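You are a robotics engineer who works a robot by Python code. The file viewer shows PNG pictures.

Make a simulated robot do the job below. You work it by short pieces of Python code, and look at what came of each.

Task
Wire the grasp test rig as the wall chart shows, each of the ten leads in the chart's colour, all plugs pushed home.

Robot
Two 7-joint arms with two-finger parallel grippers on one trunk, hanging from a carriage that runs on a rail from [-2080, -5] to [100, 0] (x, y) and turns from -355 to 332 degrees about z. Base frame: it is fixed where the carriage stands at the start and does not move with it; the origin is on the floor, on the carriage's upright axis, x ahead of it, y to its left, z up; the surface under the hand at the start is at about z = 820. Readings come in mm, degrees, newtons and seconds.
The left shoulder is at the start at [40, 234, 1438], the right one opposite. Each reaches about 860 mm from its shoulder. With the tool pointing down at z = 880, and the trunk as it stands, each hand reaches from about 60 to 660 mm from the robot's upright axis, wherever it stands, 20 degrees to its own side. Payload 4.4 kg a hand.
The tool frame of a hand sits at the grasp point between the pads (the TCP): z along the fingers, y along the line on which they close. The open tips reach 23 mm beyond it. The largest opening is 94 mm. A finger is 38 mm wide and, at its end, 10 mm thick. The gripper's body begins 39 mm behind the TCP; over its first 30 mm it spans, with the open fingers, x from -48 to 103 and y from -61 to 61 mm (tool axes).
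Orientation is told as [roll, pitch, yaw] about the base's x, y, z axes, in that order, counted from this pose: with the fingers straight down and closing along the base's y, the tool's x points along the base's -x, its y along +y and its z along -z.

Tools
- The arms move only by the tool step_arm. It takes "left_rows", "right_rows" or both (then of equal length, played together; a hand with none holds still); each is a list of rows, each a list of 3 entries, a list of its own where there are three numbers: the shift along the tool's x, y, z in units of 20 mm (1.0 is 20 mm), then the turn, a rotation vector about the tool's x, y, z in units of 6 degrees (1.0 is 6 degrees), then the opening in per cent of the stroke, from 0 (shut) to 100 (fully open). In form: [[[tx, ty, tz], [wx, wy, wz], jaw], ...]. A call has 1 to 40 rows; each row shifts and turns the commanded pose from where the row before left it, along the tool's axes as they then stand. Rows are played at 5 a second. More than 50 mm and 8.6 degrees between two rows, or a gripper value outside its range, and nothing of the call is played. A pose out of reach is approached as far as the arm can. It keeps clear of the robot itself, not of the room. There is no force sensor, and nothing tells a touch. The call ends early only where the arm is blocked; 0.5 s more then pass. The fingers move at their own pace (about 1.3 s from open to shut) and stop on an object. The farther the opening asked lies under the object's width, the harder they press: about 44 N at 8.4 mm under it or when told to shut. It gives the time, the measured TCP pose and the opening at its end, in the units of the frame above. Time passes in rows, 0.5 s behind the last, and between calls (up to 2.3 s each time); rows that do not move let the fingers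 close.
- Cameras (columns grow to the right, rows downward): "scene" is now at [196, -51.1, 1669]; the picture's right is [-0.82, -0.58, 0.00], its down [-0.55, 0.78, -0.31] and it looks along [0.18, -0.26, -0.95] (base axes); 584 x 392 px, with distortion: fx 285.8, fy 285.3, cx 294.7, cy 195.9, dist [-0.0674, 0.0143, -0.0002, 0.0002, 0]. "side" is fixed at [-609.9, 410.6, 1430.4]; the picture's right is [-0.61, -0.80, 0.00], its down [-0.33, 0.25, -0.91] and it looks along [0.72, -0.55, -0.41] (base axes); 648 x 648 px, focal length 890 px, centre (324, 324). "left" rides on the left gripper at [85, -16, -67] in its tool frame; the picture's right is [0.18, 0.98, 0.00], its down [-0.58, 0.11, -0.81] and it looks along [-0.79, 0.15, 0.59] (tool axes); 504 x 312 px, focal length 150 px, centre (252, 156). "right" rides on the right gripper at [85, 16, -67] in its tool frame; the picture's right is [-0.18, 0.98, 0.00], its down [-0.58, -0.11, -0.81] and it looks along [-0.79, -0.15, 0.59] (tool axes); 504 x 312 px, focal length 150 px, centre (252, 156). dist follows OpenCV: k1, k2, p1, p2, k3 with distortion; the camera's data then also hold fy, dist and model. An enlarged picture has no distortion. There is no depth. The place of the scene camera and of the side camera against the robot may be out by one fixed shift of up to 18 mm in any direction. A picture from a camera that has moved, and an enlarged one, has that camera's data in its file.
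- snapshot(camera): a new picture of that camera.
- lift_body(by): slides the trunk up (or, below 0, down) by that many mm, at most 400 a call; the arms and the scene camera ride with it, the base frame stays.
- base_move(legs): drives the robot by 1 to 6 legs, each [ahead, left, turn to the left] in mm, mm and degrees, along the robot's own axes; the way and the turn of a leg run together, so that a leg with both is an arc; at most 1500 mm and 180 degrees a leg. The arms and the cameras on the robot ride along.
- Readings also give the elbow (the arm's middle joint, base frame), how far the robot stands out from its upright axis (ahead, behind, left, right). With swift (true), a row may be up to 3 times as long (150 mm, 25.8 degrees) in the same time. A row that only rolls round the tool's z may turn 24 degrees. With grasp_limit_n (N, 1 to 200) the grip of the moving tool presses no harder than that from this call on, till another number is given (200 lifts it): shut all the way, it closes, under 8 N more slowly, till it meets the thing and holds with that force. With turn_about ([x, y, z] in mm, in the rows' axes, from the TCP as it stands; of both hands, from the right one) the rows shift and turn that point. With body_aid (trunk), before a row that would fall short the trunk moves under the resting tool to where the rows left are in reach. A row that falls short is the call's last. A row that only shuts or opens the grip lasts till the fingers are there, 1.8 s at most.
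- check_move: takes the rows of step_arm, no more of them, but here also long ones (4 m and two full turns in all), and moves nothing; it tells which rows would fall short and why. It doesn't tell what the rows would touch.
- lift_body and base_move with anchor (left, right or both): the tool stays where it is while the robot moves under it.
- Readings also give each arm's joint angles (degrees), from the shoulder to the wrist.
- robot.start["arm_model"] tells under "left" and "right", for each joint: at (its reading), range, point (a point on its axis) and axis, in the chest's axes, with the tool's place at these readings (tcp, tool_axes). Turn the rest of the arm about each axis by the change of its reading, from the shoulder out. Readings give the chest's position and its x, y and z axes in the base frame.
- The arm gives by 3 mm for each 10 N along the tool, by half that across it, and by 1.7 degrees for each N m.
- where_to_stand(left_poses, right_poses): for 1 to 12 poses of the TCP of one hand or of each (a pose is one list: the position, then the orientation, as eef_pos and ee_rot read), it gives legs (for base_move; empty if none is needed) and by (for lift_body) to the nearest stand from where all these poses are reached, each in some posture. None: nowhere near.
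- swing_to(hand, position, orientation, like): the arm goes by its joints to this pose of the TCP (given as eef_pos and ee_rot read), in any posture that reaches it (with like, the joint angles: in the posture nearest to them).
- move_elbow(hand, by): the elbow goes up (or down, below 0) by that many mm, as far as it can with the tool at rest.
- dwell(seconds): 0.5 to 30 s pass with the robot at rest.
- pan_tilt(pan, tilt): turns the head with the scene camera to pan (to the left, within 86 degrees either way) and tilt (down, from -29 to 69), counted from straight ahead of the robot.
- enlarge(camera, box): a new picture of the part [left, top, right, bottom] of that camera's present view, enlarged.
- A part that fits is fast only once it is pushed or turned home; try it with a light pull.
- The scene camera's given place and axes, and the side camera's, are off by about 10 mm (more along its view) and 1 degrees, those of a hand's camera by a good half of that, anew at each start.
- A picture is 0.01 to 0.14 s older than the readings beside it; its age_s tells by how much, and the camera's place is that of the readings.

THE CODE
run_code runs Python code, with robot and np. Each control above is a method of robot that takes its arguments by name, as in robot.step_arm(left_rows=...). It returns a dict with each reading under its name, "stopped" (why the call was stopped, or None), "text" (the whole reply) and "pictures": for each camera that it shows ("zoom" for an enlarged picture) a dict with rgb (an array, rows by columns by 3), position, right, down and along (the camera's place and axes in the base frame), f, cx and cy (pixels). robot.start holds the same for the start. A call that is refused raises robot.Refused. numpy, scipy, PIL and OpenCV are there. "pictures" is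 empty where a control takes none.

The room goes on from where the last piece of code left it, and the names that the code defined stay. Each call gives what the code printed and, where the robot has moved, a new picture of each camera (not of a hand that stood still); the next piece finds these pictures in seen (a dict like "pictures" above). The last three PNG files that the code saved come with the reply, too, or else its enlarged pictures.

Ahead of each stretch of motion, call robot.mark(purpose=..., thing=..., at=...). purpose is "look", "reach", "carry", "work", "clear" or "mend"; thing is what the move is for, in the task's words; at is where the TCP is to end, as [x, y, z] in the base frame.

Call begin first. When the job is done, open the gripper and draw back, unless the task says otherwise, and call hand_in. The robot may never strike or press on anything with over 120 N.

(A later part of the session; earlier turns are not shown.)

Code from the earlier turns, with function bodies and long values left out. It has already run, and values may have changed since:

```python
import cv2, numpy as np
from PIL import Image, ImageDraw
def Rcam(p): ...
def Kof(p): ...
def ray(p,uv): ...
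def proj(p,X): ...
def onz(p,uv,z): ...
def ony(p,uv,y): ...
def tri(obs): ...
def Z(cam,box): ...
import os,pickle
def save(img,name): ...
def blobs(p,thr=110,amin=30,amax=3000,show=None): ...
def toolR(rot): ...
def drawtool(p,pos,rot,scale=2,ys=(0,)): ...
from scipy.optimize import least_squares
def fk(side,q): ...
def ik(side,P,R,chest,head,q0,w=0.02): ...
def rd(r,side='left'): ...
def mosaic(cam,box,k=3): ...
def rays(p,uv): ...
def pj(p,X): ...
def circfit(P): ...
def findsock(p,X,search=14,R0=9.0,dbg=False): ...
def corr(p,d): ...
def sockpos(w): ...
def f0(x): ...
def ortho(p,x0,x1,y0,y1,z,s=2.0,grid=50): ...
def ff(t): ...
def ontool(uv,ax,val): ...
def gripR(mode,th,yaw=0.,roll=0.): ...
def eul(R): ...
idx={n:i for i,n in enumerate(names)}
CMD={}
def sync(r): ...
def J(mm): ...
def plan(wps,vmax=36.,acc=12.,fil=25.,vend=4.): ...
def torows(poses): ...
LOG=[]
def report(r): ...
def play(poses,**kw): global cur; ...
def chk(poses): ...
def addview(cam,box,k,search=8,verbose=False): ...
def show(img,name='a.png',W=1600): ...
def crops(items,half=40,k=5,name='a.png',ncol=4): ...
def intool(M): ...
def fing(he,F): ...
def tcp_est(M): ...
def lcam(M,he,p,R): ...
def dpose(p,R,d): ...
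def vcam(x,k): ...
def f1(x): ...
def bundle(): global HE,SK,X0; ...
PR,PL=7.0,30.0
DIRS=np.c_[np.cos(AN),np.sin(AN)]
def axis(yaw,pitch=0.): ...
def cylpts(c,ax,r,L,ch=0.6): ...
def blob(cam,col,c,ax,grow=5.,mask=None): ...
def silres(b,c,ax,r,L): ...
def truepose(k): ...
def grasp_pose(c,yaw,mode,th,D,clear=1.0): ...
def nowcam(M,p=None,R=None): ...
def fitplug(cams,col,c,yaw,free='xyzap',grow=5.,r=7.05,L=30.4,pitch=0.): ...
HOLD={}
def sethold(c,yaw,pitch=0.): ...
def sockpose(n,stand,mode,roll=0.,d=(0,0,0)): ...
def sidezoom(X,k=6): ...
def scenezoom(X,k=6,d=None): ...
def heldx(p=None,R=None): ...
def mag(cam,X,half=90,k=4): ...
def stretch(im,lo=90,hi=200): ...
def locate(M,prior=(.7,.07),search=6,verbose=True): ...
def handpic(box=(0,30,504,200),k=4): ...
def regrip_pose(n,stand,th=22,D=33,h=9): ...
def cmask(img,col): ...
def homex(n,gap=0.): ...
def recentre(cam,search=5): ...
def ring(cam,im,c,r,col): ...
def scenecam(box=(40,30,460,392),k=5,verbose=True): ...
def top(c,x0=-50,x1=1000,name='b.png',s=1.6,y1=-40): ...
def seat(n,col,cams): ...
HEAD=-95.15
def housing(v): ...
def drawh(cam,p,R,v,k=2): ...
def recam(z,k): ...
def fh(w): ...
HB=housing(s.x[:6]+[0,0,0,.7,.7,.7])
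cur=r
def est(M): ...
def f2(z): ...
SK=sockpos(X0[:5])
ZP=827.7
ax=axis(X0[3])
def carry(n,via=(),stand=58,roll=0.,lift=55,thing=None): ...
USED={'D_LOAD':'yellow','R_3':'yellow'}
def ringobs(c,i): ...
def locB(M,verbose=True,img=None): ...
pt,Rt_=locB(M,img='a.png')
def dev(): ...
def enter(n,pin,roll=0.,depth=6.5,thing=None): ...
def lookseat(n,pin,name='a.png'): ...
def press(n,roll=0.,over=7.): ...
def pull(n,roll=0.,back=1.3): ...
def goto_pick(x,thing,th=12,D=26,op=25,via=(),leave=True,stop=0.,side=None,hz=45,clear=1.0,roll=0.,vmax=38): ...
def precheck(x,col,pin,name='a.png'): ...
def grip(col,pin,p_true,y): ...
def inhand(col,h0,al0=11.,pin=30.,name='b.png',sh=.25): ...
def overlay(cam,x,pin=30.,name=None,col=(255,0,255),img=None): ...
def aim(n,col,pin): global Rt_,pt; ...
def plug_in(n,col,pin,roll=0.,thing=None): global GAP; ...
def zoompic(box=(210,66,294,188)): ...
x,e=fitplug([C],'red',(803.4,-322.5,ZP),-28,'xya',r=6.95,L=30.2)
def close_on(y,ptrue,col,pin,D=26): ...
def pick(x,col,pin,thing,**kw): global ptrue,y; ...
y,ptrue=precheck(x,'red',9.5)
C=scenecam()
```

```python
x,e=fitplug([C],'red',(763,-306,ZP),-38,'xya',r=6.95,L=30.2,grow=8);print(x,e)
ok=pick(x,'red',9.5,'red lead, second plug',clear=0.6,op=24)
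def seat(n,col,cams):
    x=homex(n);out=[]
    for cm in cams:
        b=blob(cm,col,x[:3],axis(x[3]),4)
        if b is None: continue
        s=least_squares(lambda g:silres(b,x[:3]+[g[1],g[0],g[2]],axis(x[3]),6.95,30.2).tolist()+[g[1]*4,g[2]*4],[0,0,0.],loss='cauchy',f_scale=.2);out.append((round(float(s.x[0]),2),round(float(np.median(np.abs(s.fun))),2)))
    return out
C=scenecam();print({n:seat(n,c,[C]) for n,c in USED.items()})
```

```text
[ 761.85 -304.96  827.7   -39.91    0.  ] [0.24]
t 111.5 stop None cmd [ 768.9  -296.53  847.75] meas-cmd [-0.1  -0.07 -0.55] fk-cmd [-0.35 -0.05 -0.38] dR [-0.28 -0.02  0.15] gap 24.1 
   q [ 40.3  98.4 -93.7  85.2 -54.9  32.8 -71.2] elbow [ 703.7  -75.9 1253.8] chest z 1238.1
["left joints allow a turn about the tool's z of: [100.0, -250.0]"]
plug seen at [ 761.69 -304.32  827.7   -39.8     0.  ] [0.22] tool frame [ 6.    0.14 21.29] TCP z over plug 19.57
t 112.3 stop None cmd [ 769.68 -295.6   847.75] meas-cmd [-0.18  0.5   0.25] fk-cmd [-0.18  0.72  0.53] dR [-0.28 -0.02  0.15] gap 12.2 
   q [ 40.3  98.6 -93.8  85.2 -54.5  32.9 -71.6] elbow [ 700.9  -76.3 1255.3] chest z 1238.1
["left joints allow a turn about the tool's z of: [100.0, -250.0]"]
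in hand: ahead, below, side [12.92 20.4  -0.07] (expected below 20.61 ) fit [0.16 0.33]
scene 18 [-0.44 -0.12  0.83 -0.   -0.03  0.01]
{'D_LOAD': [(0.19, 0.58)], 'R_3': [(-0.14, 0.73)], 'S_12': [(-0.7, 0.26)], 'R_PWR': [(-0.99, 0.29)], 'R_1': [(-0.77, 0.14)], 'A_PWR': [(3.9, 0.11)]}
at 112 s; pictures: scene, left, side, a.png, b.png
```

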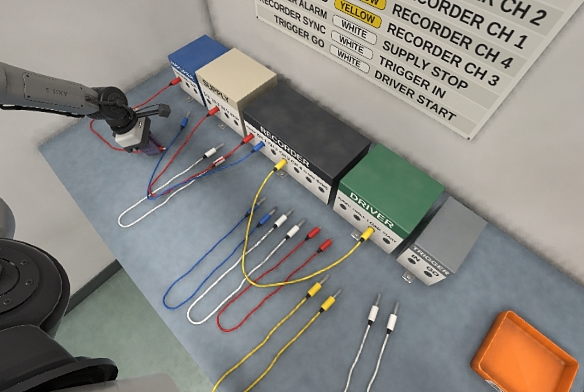

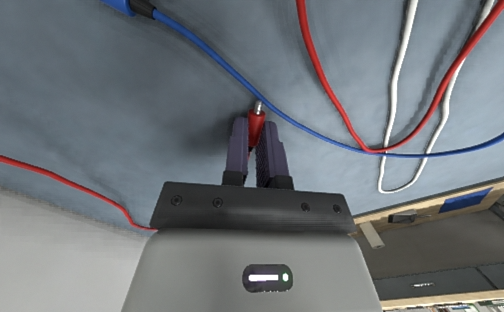

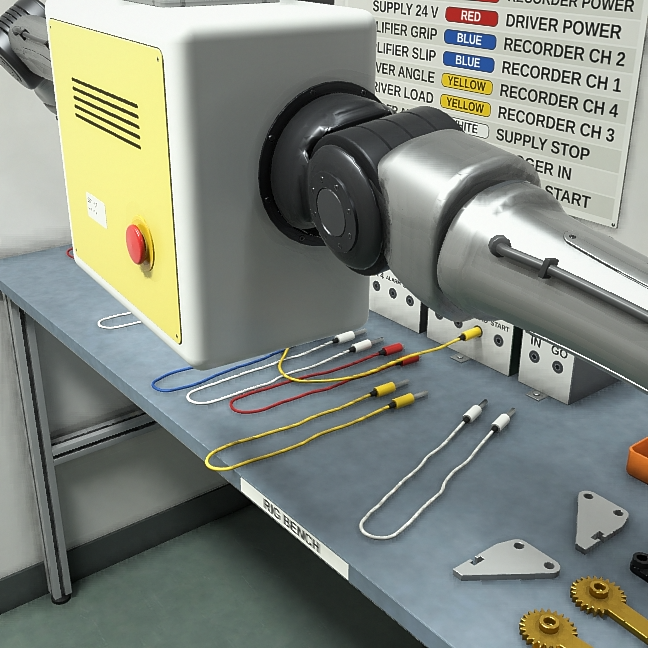

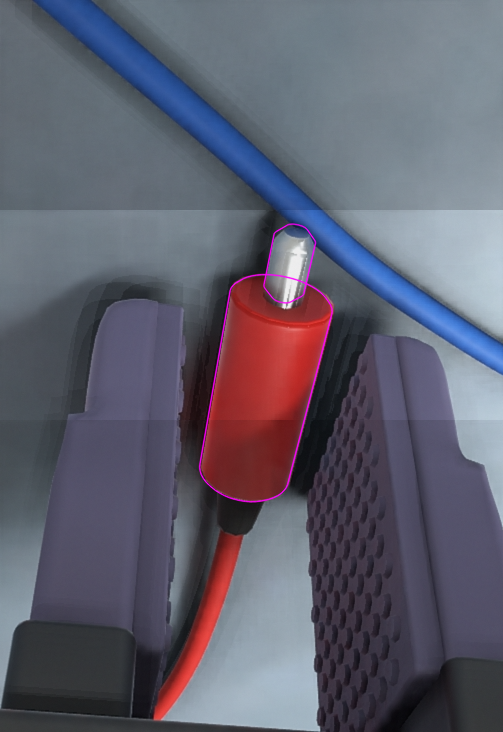

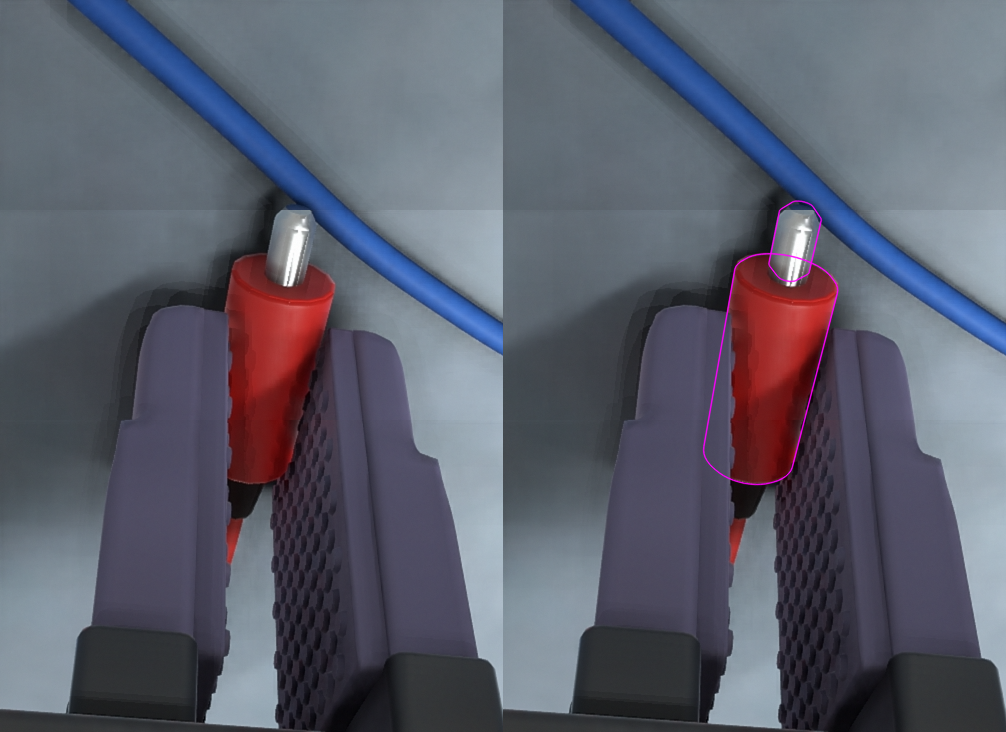

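```python
T=[]
for n in ('A_PWR','S_12','R_PWR'):
    z=recentre(scenezoom(SK[idx[n]],d=C['d']));T.append(mag(z,SK[idx[n]]+[0,12,0],55,5)['rgb'])
show(np.hstack(T),W=1700)
for L in LOG[-6:]: print(L[0],L[2]['pos'],L[3],L[2]['gap'])
```

```text
recentre 4 [0.17 0.21]
recentre 6 [-0.02 -0.12]
recentre 6 [-0.11  0.  ]
[ 895.53 -412.89  888.6 ] [ 894.6 -412.8  887.4] [ 896.03 -413.14  889.17] 12.1
[ 895.53 -468.02  888.59] [ 895.3 -465.8  889. ] [ 894.6  -465.49  890.02] 12.0
[ 895.55 -478.02  888.59] [ 895.2 -471.1  889.6] [ 894.01 -473.29  889.16] 12.1
[ 895.53 -470.05  888.59] [ 895.1 -471.   889.3] [ 894.87 -469.49  888.79] 12.0
[ 768.9  -296.53  847.75] [ 768.8 -296.6  847.2] [ 768.55 -296.57  847.36] 24.1
[ 769.68 -295.6   847.75] [ 769.5 -295.1  848. ] [ 769.5  -294.88  848.28] 12.2
at 112 s; pictures: a.png
```

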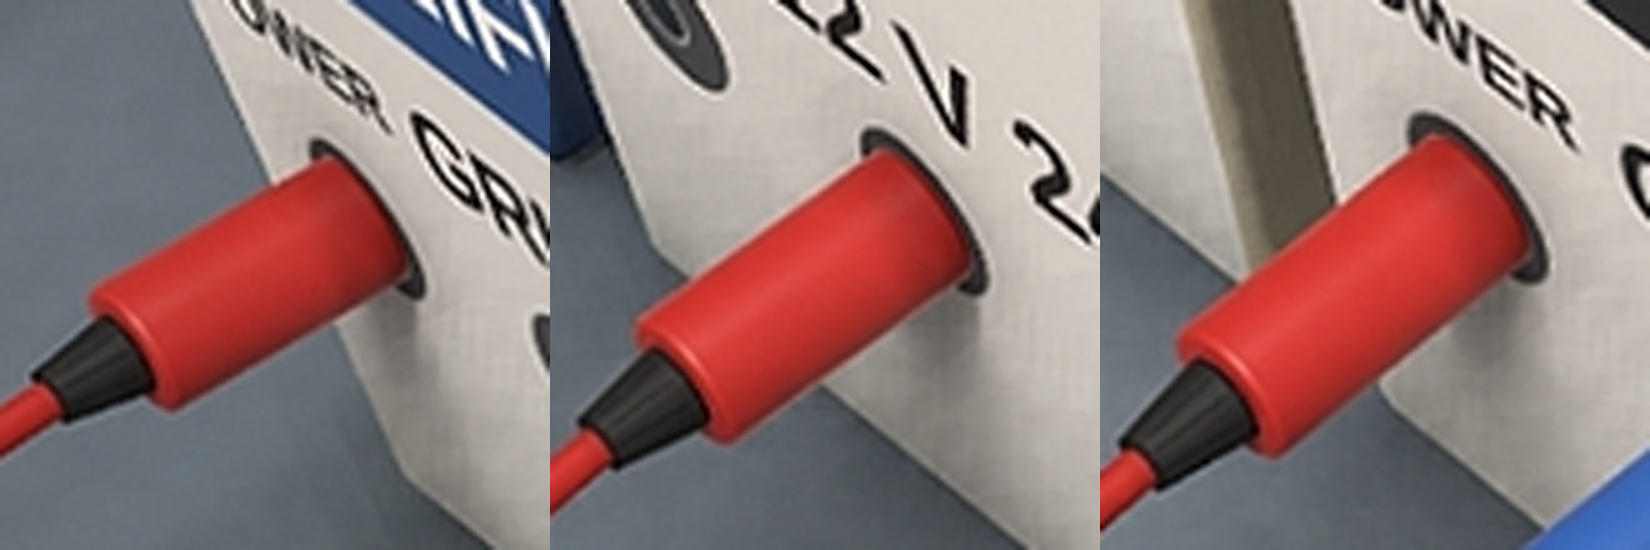

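```python
def seatcheck(ns,name='c.png',side=False):
    T=[];out={}
    for n in ns:
        with __import__('contextlib').redirect_stdout(None):
            z=recentre(sidezoom(SK[idx[n]]+[0,10,0])) if side else recentre(scenezoom(SK[idx[n]]+[0,10,0],d=C['d']))
        out[n]=seat(n,USED[n],[z]);m=mag(z,SK[idx[n]]+[0,12,0],*((100,2) if side else (50,4)));o=m['rgb'].copy()
        h=cv2.convexHull((pj(m,cylpts(homex(n,-.5)[:3],ax,6.95,30.2))-.5).astype(np.float32));cv2.polylines(o,[np.round(h*8).astype(np.int32)],True,(0,255,0),1,cv2.LINE_AA,3)
        cv2.putText(o,n,(5,20),0,.6,(255,0,255),2);T.append(o)
    while len(T)%4 and len(T)>4: T.append(T[0]*0)
    show(np.vstack([np.hstack(T[i:i+4]) for i in range(0,len(T),4)]),name);print(out)
seatcheck(['A_PWR','S_12','R_PWR','R_1'])
```

```text
{'A_PWR': [(-0.48, 0.19)], 'S_12': [(-0.61, 0.22)], 'R_PWR': [(-0.86, 0.18)], 'R_1': [(-0.62, 0.1)]}
at 112 s; pictures: c.png
```

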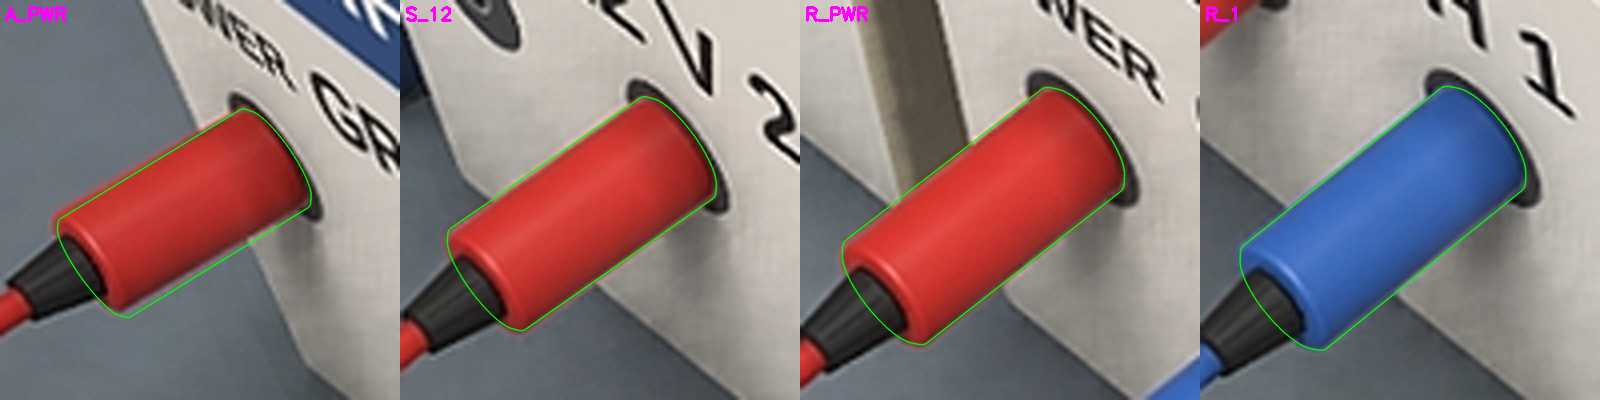

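```python
carry('S_5',lift=60,thing='red lead, second plug, to SUPPLY 5 V')
def aim(n,col,pin):
    global pt,Rt_
    M=handpic((150,0,504,100),6);pt,Rt_=locB(M,img='a.png');v0=HOLD['v'].copy();inhand(col,v0[1],v0[0],pin,name='tmp.png')
    z=recentre(scenezoom(heldx()[:3]+ax*25,d=C['d'])) if SK[idx[n]][0]>400 else recentre(sidezoom(heldx()[:3]+ax*35))
    m=mag(z,heldx()[:3]+ax*(10+pin/2),*((60,5) if SK[idx[n]][0]>400 else (100,3)));t=np.array(Image.open('tmp.png'));os.remove('tmp.png')
    show(np.hstack([t[:600,t.shape[1]//2:],m['rgb'],overlay(m,heldx(pt,Rt_),pin)]),'c.png',1400)
aim('S_5','red',9.5)
```

```text
t 115.7 stop None cmd [ 756.88 -412.56  891.11] meas-cmd [-2.48 -0.14 -0.21] fk-cmd [-1.53  0.45  0.57] dR [-0.2  -0.1   0.02] gap 12.2 
   q [ 39.5  92.1 -74.4  83.4 -81.9  43.4  -6.1] elbow [ 697.9 -109.8 1231.4] chest z 1238.2
["left joints allow a turn about the tool's z of: [160.0, -170.0]"]
locB ['S_5', 'S_24', 'S_STOP'] ['S_12'] true-cmd [-0.45 -0.17  1.29] [-0.17 -0.03  0.12] true-read [ 1.11 -0.36  0.73] +- [0.08 0.04 0.19] res [-0.1  0.1 -0.7 -0.2  0.8  0.1  0.3  0.1]
in hand: ahead, below, side [12.88 20.43 -0.13] (expected below 20.4 ) fit [0.1  0.26]
recentre 6 [ 0.19 -0.16]
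at 116 s; pictures: scene, left, side, a.png, c.png
```

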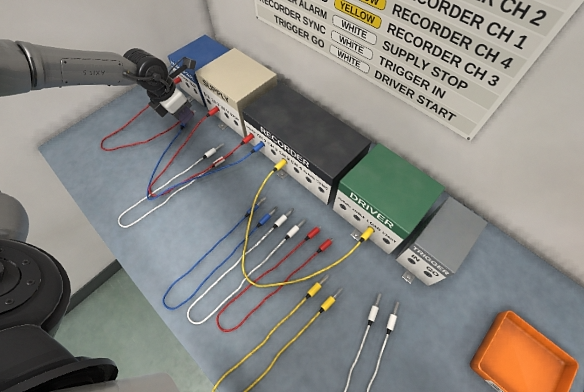

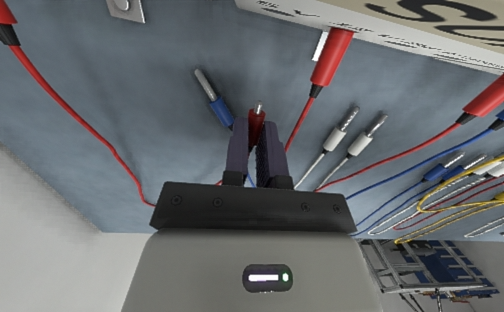

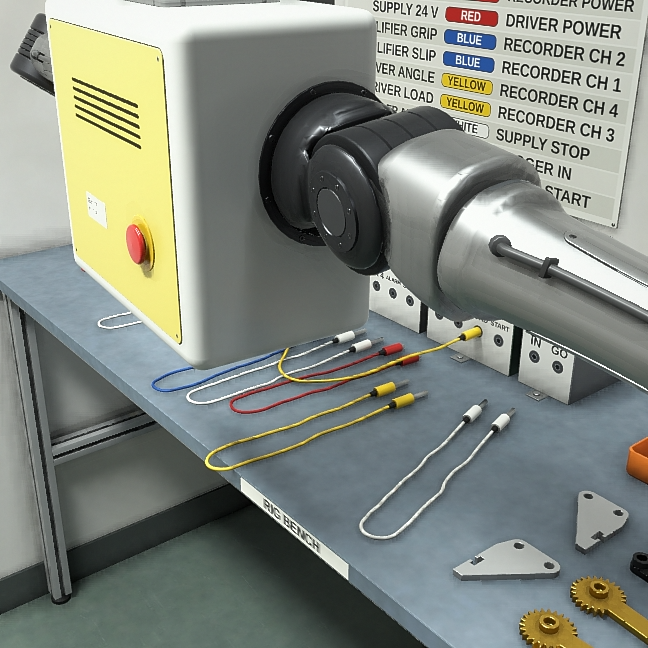

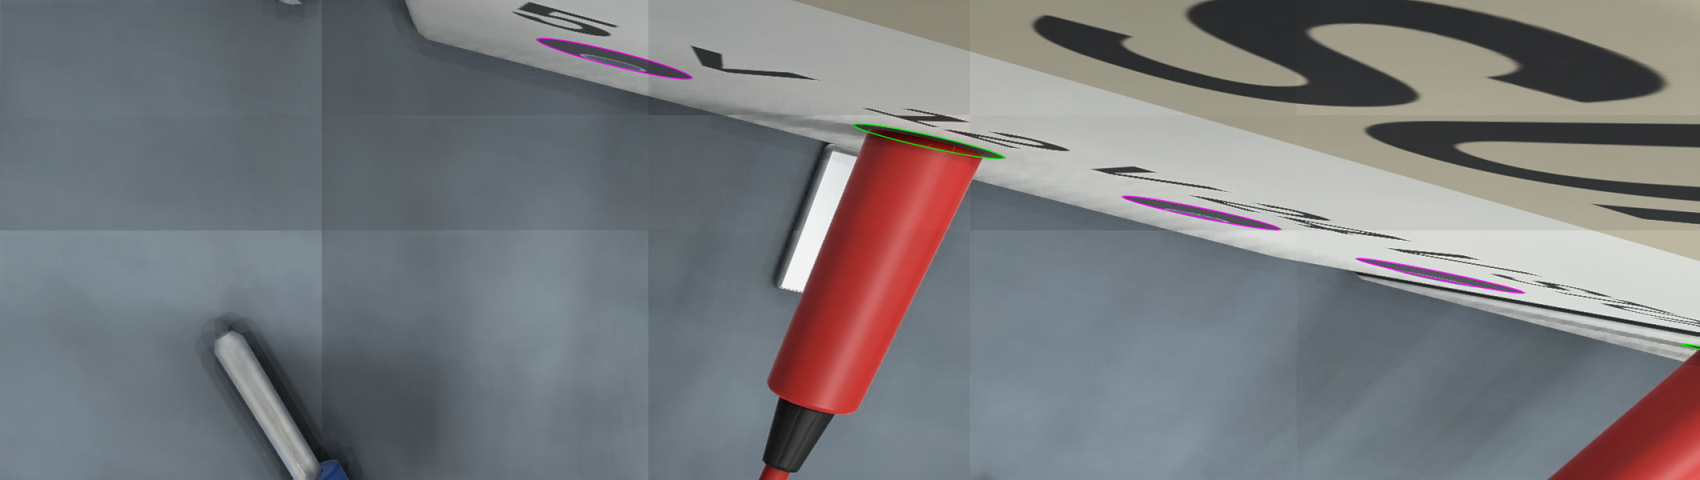

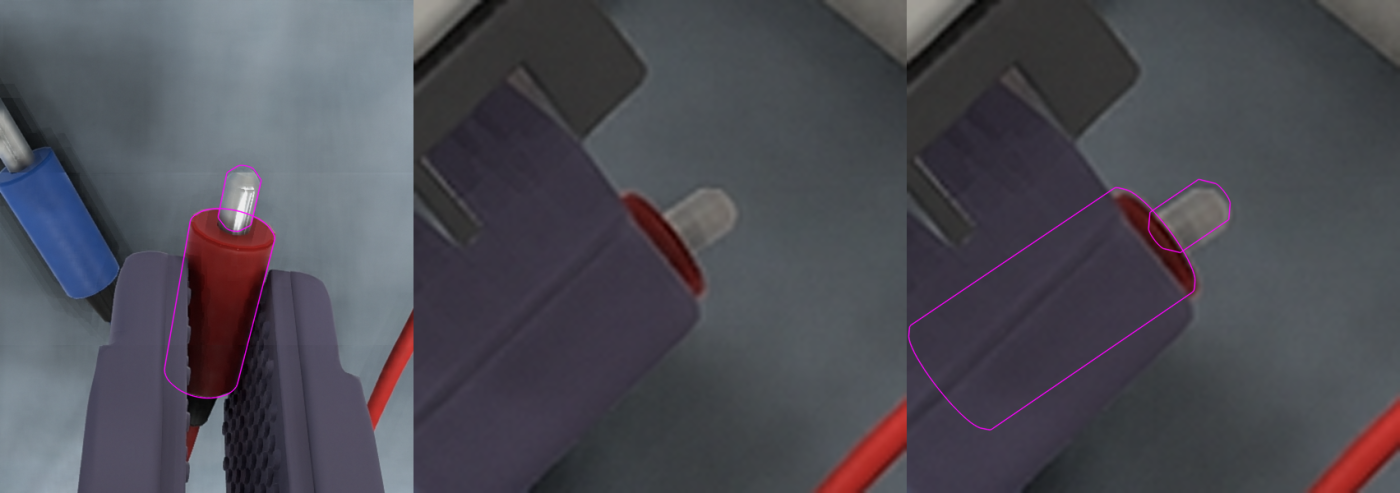

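```python
HOLD['c']=HOLD['c']+CMD['R'].T@np.array([-0.15,0,-0.7])
plug_in('S_5','red',9.5,thing='red plug into SUPPLY 5 V')
C=scenecam();top(C,450,1050,s=2)
```

```text
t 117.8 stop None cmd [ 757.06 -467.6   891.83] meas-cmd [-0.46  4.   -0.23] fk-cmd [-0.62  3.4  -0.85] dR [0.1 0.  0.1] gap 12.2 
   q [ 43.   84.3 -70.2  73.9 -84.5  51.1  -7.9] elbow [ 688.9 -146.8 1195.6] chest z 1238.0
["left joints allow a turn about the tool's z of: [160.0, -180.0]"]
give [-0.13  3.85 -0.45]
t 118.8 stop None cmd [ 757.08 -477.6   891.83] meas-cmd [-1.18  7.2  -0.63] fk-cmd [-0.33  5.82 -2.5 ] dR [ 0.4   0.2  -0.04] gap 12.2 
   q [ 43.8  82.9 -69.7  72.  -84.8  52.5  -8.6] elbow [ 687.  -152.3 1194.3] chest z 1237.0
["left joints allow a turn about the tool's z of: [160.0, -180.0]"]
give [-0.31  6.75 -0.66] => gap -0.25
recentre 3 [ 0.14 -0.32]
t 119.4 stop None cmd [ 757.06 -469.55  891.83] meas-cmd [-1.26 -0.55 -0.93] fk-cmd [-0.7  -0.97 -1.27] dR [-0.1   0.1  -0.02] gap 12.1 
   q [ 43.2  83.5 -69.8  72.9 -84.6  51.3  -8.2] elbow [ 689.1 -151.6 1193.3] chest z 1237.9
["left joints allow a turn about the tool's z of: [160.0, -180.0]"]
moved on pull [-0.29  0.61  0.3 ]
scene 14 [-0.5  -0.17  0.89 -0.01 -0.03  0.01]
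at 119 s; pictures: scene, left, side, a.png, b.png
```

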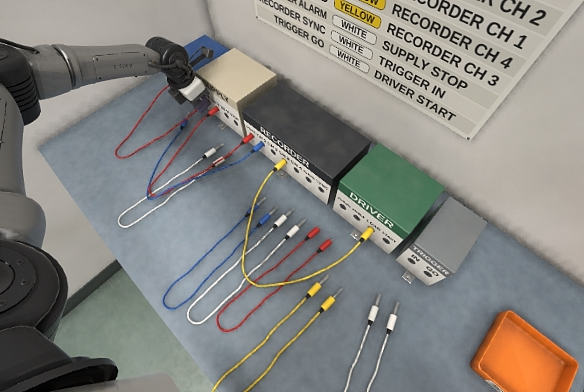

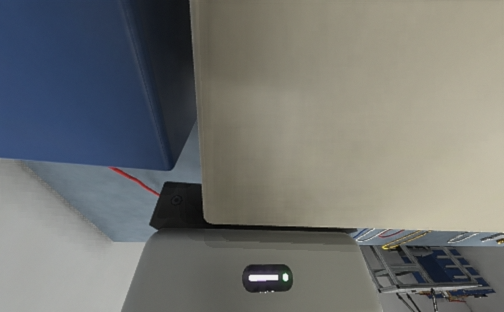

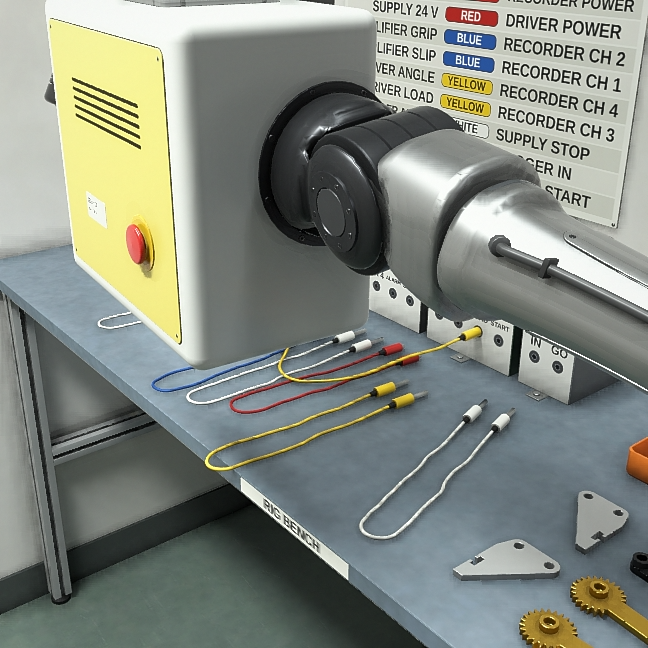

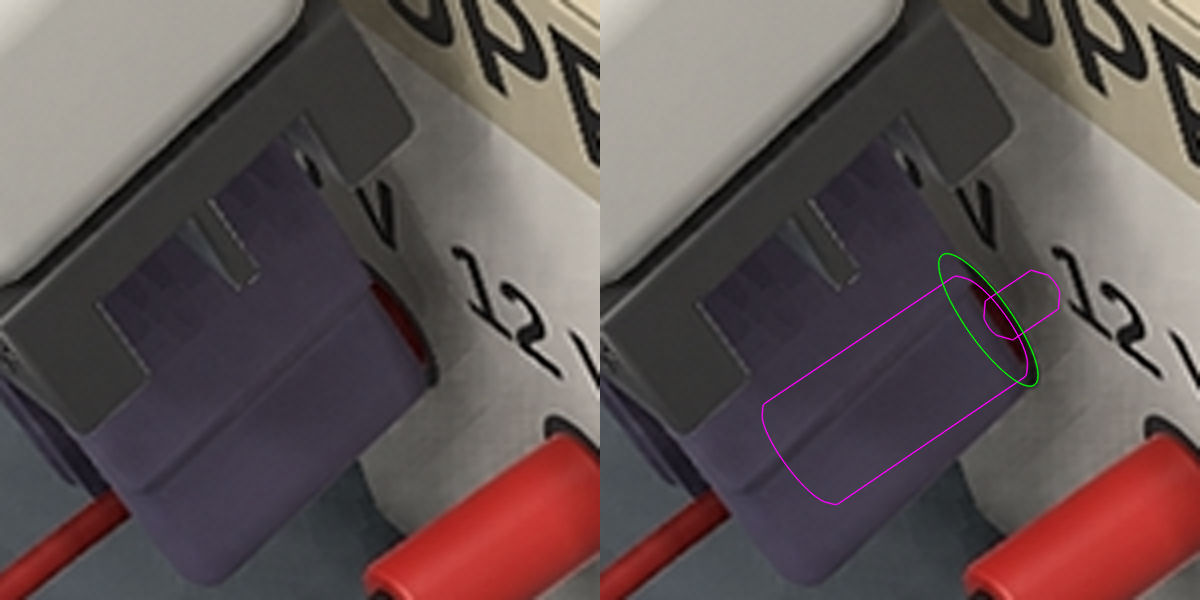

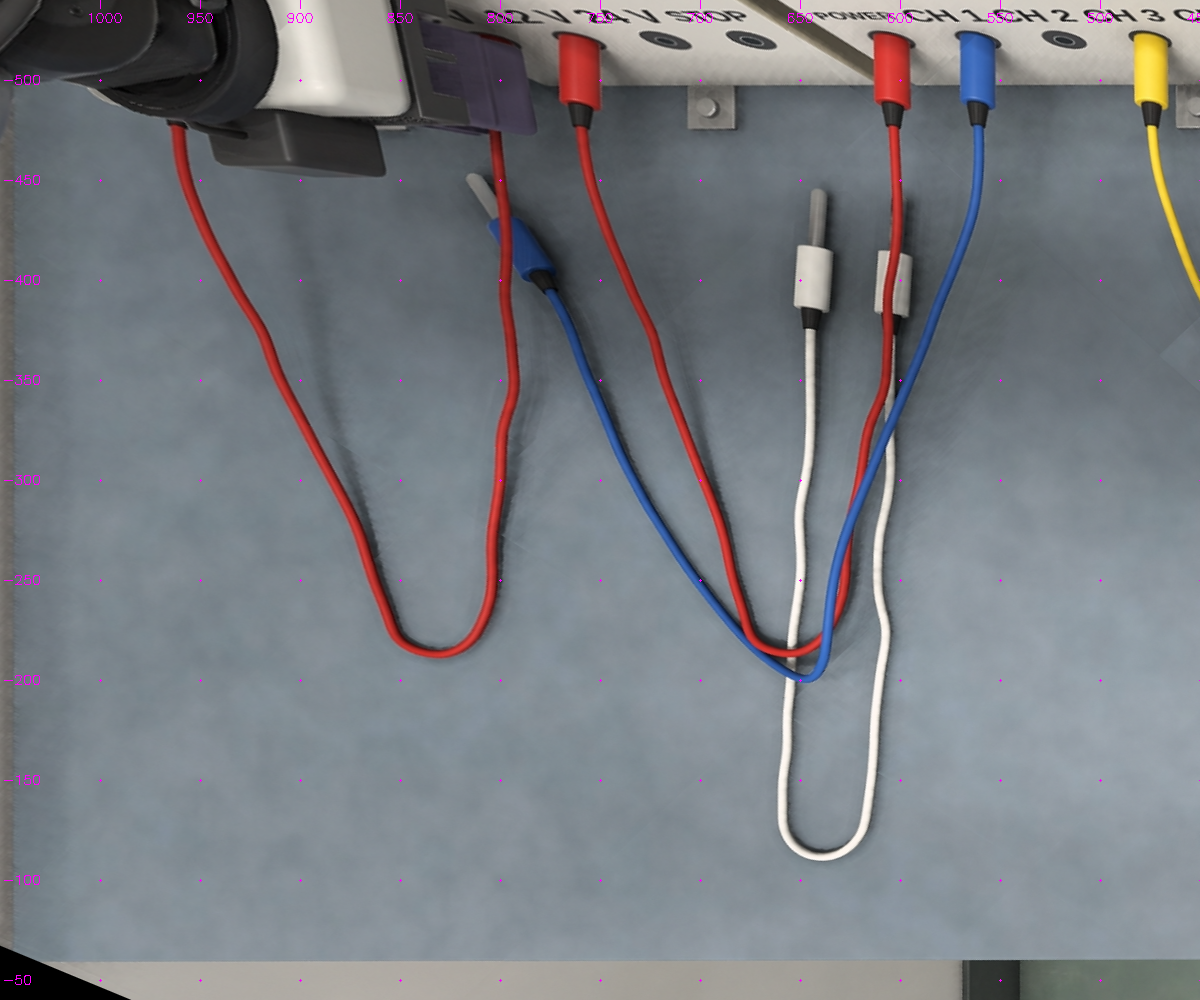

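```python
def blob(cam,col,c,ax_,grow=5.,mask=None):
    uv=pj(cam,cylpts(np.array(c,float),ax_,PR+grow,PL+2*grow));H,W=cam['rgb'].shape[:2]
    l,t=np.clip(uv.min(0)-12,0,[W-2,H-2]).astype(int);r_,b_=np.clip(uv.max(0)+12,2,[W,H]).astype(int)
    if r_-l<4 or b_-t<4: return None
    roi=np.zeros((b_-t,r_-l),np.uint8);cv2.fillConvexPoly(roi,cv2.convexHull((uv-[l,t]).astype(np.float32)).astype(np.int32),1)
    sub=np.ascontiguousarray(cam['rgb'][t:b_,l:r_]);px=cam['f']/((np.array(c)-cam['position'])@cam['along'])
    if col=='white':
        hsv=cv2.cvtColor(cv2.GaussianBlur(sub,(3,3),0),cv2.COLOR_RGB2HSV).astype(int);s_=sub.astype(int);v=hsv[...,2]
        m=(s_[...,0]-s_[...,2]>-3)&(hsv[...,1]<60)&(v>0.5*np.percentile(v[roi>0],90));k=max(3,int(px*7.5)|1)
        m=cv2.morphologyEx((m&(roi>0)).astype(np.uint8),cv2.MORPH_CLOSE,np.ones((3,3),np.uint8))
        core=cv2.morphologyEx(m,cv2.MORPH_OPEN,cv2.getStructuringElement(cv2.MORPH_ELLIPSE,(k,k)))
        a2=pj(cam,[np.array(c)+ax_,np.array(c)]);a2=(a2[0]-a2[1]);a2/=np.linalg.norm(a2);L_=int(px*1.6);ker=np.zeros((2*L_+1,2*L_+1),np.uint8)
        cv2.line(ker,(int(round(L_+a2[1]*L_)),int(round(L_-a2[0]*L_))),(int(round(L_-a2[1]*L_)),int(round(L_+a2[0]*L_))),1,1)
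        m=m&cv2.dilate(core,ker)
    else:
        m=(cmask(sub,col)&(roi>0)).astype(np.uint8);k=max(3,int(px*1.2)|1)
        m=cv2.morphologyEx(m,cv2.MORPH_OPEN,cv2.getStructuringElement(cv2.MORPH_ELLIPSE,(k,k)))
    n,lab,st,ce=cv2.connectedComponentsWithStats(m)
    if n<2: return None
    big=st[1:,4].max();keep=np.isin(lab,[i for i in range(1,n) if st[i,4]>=(0.12 if MERGE else 1)*big])
    cs,_=cv2.findContours(keep.astype(np.uint8),cv2.RETR_EXTERNAL,cv2.CHAIN_APPROX_NONE);P=np.vstack([k_[:,0] for k_ in cs])+0.5+[l,t]
    return dict(cam=cam,h=(P@DIRS.T).max(0)+0.5,px=px,P=P)
MERGE=True
def loose(col,c,yaw,grow=5,name='a.png'):
    z=recentre(scenezoom(np.r_[c,ZP],d=C['d'])) if False else scenezoom(np.r_[c,ZP],d=C['d'])
    x,e=fitplug([z],col,np.r_[c,ZP],yaw,'xya',r=6.95,L=30.2,grow=grow);print(col,x,e);m=mag(z,x[:3],70,3)
    if name: overlay(m,x,9.5 if col=='red' else 30,name)
    return x
x=loose('blue',(787,-416),30,grow=4)
g,Rg=grasp_pose(x[:3],x[3],'B',12,26);print(g,(g+HB@Rg.T)[:,1].min())
```

```text
blue [ 787.55 -414.94  827.7    34.76    0.  ] [1.69]
[ 781.28 -405.9   848.15] -478.5726317118057
at 119 s; pictures: a.png
```

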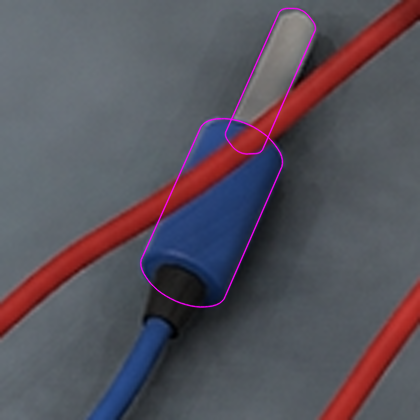

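```python
MERGE=False
ok=pick(x,'blue',30,'blue lead, second plug',clear=0.8,op=25,side=(38,15.5),hz=50)
```

```text
t 124.5 stop None cmd [ 781.28 -405.9   847.95] meas-cmd [-0.48 -0.5  -0.55] fk-cmd [ 0.53 -0.28 -1.08] dR [-0.06  0.08 -0.18] gap 25.0 
   q [ 34.5  87.4 -73.5  77.1 -90.2  41.1  32. ] elbow [ 696.5 -127.8 1207. ] chest z 1237.9
["left joints allow a turn about the tool's z of: [200.0, -140.0]"]
plug seen at [ 786.41 -414.22  827.7    36.04    0.  ] [0.21] tool frame [ 5.22  0.81 21.23] TCP z over plug 19.68
t 125.4 stop None cmd [ 780.11 -404.28  847.95] meas-cmd [-1.01 -0.62  0.45] fk-cmd [ 0.59  0.94 -1.04] dR [ 0.03  0.14 -0.18] gap 12.0 
   q [ 34.3  87.8 -73.7  77.8 -90.5  40.8  32.6] elbow [ 696.2 -126.5 1206.5] chest z 1237.9
["left joints allow a turn about the tool's z of: [200.0, -140.0]"]
in hand: ahead, below, side [11.77 20.33  0.1 ] (expected below 20.5 ) fit [0.19 0.37]
at 125 s; pictures: scene, left, side, a.png, b.png
```

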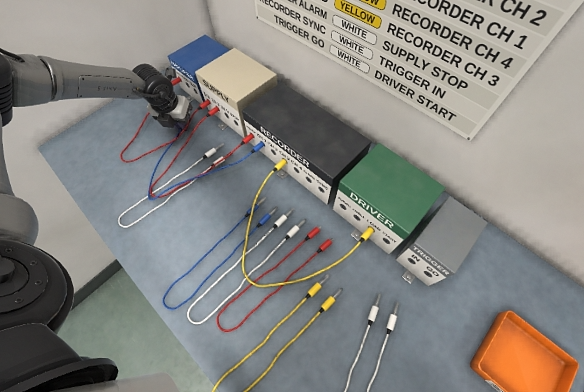

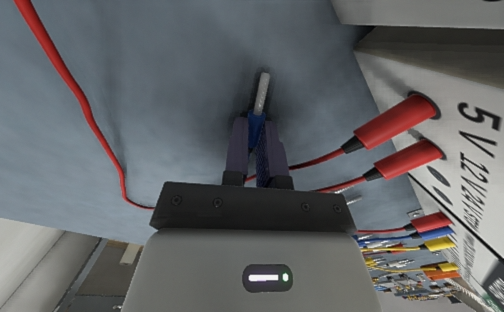

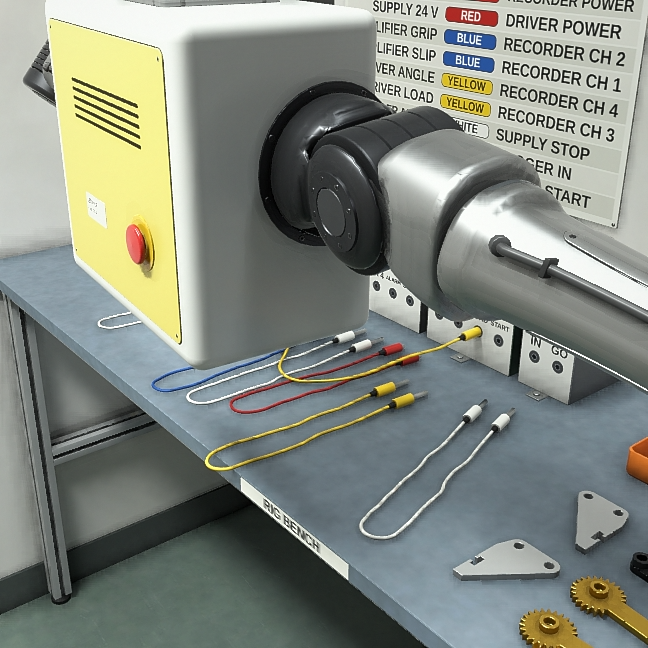

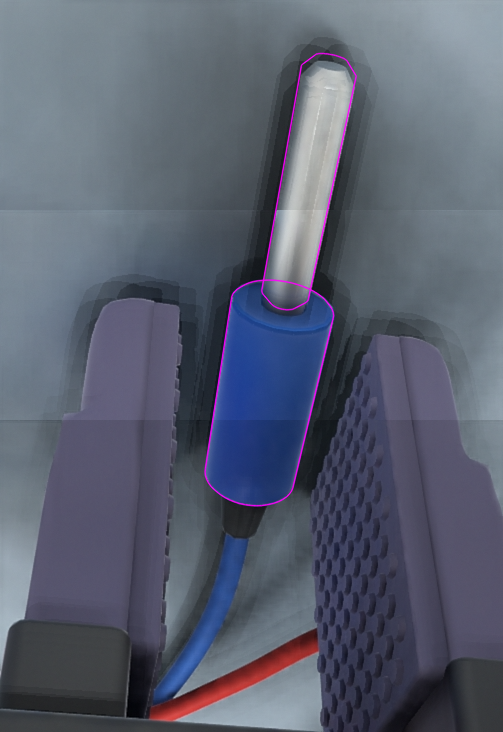

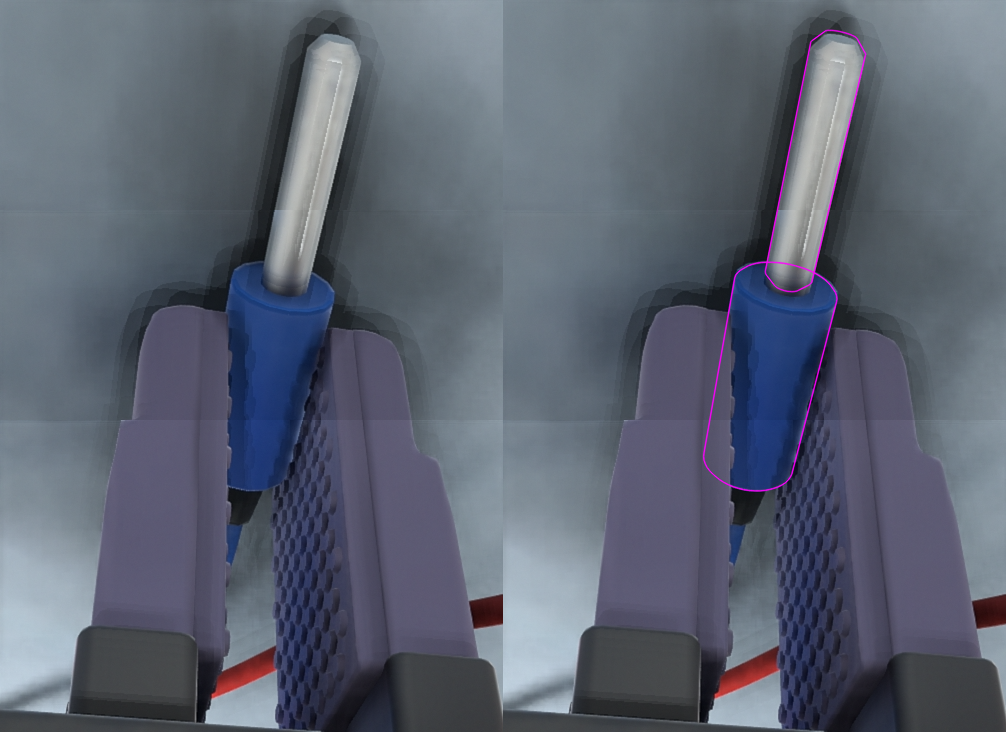

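```python
def carry2(n,W,stand=58,roll=0.,back=28,thing=None,fil=22):
    p1,R1=sockpose(n,stand,'B',roll);CMD['jaw']=0.
    ps=plan([(np.array(w[0],float),R1 if w[1] is None else w[1],0)+tuple(w[2:]) for w in W]+[(p1-ax*back,R1,0),(p1,R1,0,8)],fil=fil,vend=3)
    t=robot.check_move(left_rows=torows(ps))['text'];assert 'every row is in reach' in t,t
    robot.mark(purpose='carry',thing=thing,at=p1.round().tolist());play(ps)
g=CMD['p'].copy()
carry2('A_SLIP',[(g+[10,0,32],CMD['R'],14)],back=18,thing='blue lead, second plug, to AMPLIFIER SLIP')
aim('A_SLIP','blue',30)
```

```text
t 128.2 stop None cmd [ 822.12 -413.6   891.03] meas-cmd [-1.92  0.   -0.43] fk-cmd [-0.07 -0.56 -1.51] dR [ 0.1   0.2  -0.14] gap 12.0 
   q [ 36.3  88.2 -70.   66.8 -71.   47.7 -23.8] elbow [ 695.6 -128.  1210.3] chest z 1237.9
["left joints allow a turn about the tool's z of: [140.0, -190.0]"]
locB ['A_SLIP'] [] true-cmd [ 0.08 -1.44 -0.67] [ 0.17  0.19 -0.13] true-read [ 1.16 -1.06 -0.08] +- [0.14 0.05 0.5 ] res [-0.1 -0.1]
in hand: ahead, below, side [11.64 20.36  0.  ] (expected below 20.33 ) fit [0.11 0.33]
recentre 5 [0.22 0.28]
at 128 s; pictures: scene, left, side, a.png, c.png
```

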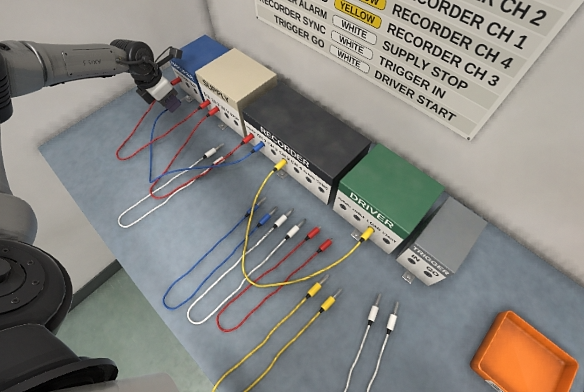

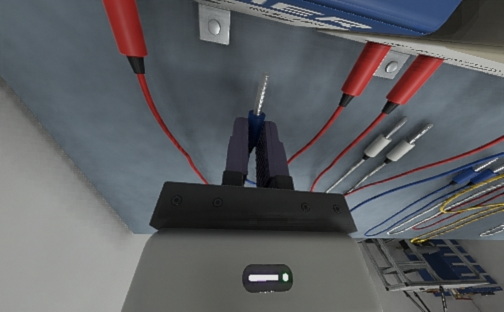

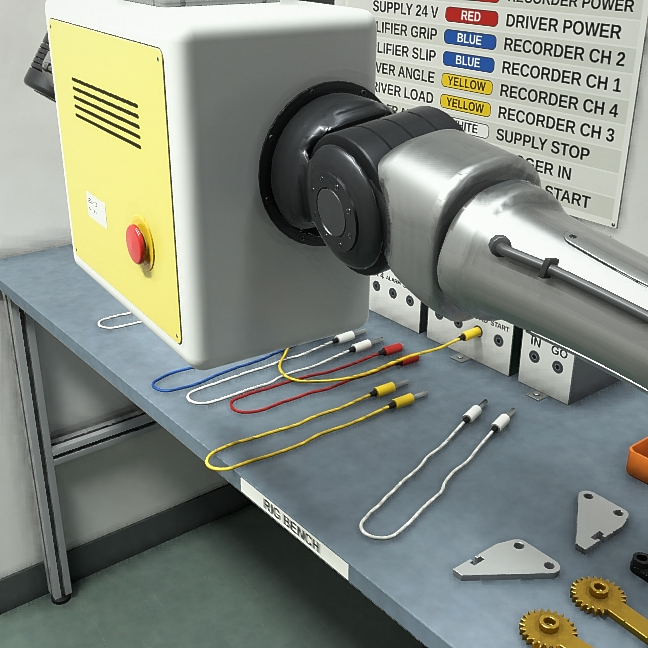

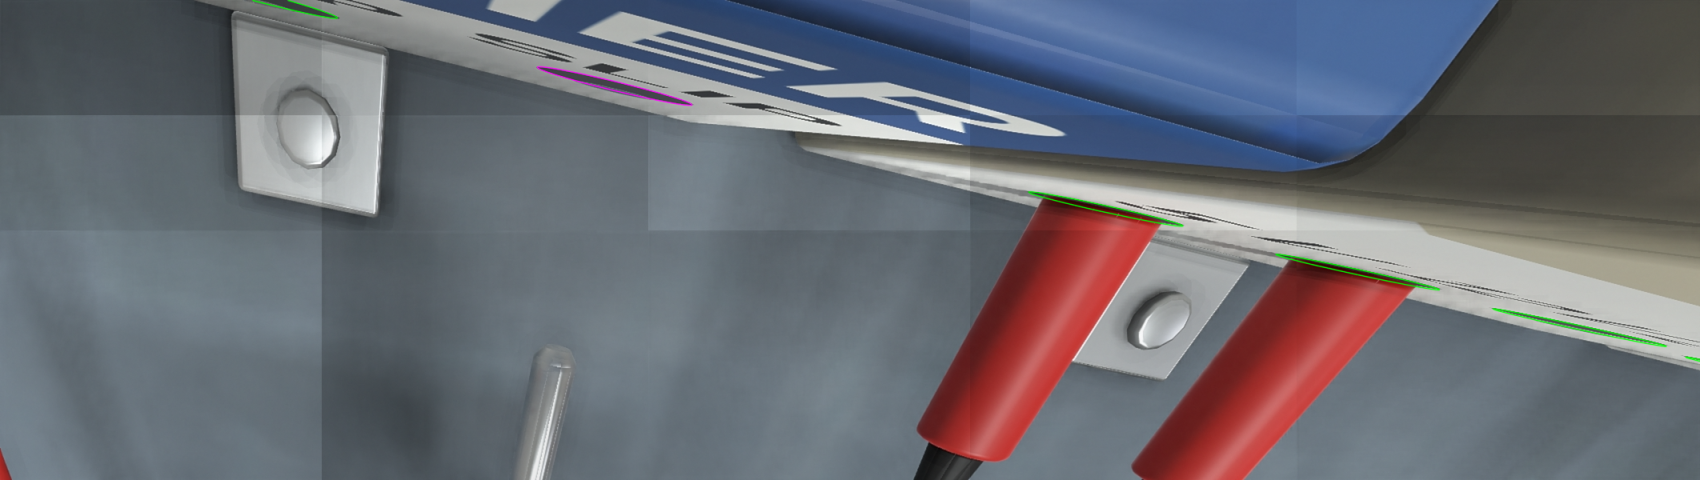

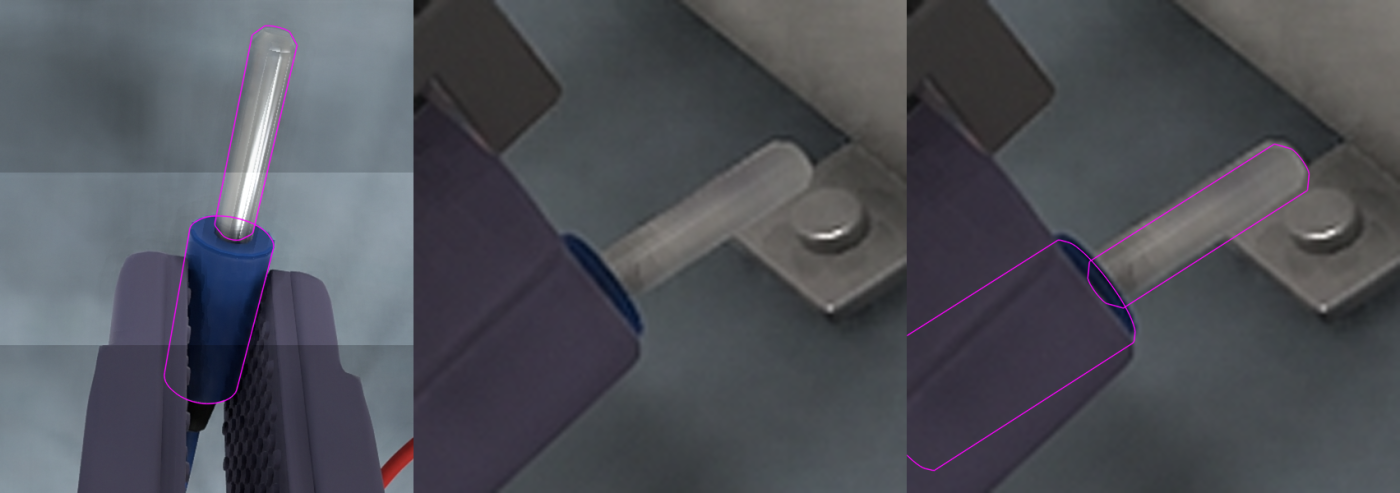

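```python
HOLD['c']=HOLD['c']+CMD['R'].T@np.array([0,0,0.3])
plug_in('A_SLIP','blue',30,thing='blue plug into AMPLIFIER SLIP')
C=scenecam();top(C)
```

```text
t 129.9 stop None cmd [ 822.08 -448.23  890.77] meas-cmd [-1.08  2.33  0.03] fk-cmd [ 0.36  2.76 -0.83] dR [-0.1  -0.2  -0.16] gap 12.0 
   q [ 39.5  83.4 -67.5  61.  -75.3  52.  -23.5] elbow [ 689.7 -150.3 1191.3] chest z 1237.9
["left joints allow a turn about the tool's z of: [140.0, -190.0]"]
give [-0.31  2.75 -0.16]
t 131.6 stop None cmd [ 822.13 -478.73  890.77] meas-cmd [-0.03  7.13 -0.77] fk-cmd [-0.43  6.16  0.26] dR [ 0.5  0.  -0.1] gap 12.0 
   q [ 43.6  78.3 -65.9  54.1 -78.9  56.8 -24.7] elbow [ 676.1 -175.2 1171.2] chest z 1238.8
["left joints allow a turn about the tool's z of: [140.0, -190.0]"]
give [-0.06  7.27 -0.04] => gap 0.27
recentre 3 [ 0.48 -0.03]
t 132.3 stop None cmd [ 822.12 -470.16  890.77] meas-cmd [-0.22 -1.24 -0.97] fk-cmd [-0.89 -2.01  0.02] dR [-0.2  -0.2  -0.06] gap 12.0 
   q [ 42.6  79.2 -66.   55.5 -78.3  55.5 -24.2] elbow [ 678.4 -172.9 1173.3] chest z 1238.3
["left joints allow a turn about the tool's z of: [140.0, -190.0]"]
moved on pull [-0.08  0.22 -0.08]
scene 15 [-0.53 -0.13  0.82 -0.01 -0.03  0.02]
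at 132 s; pictures: scene, left, side, a.png, b.png
```

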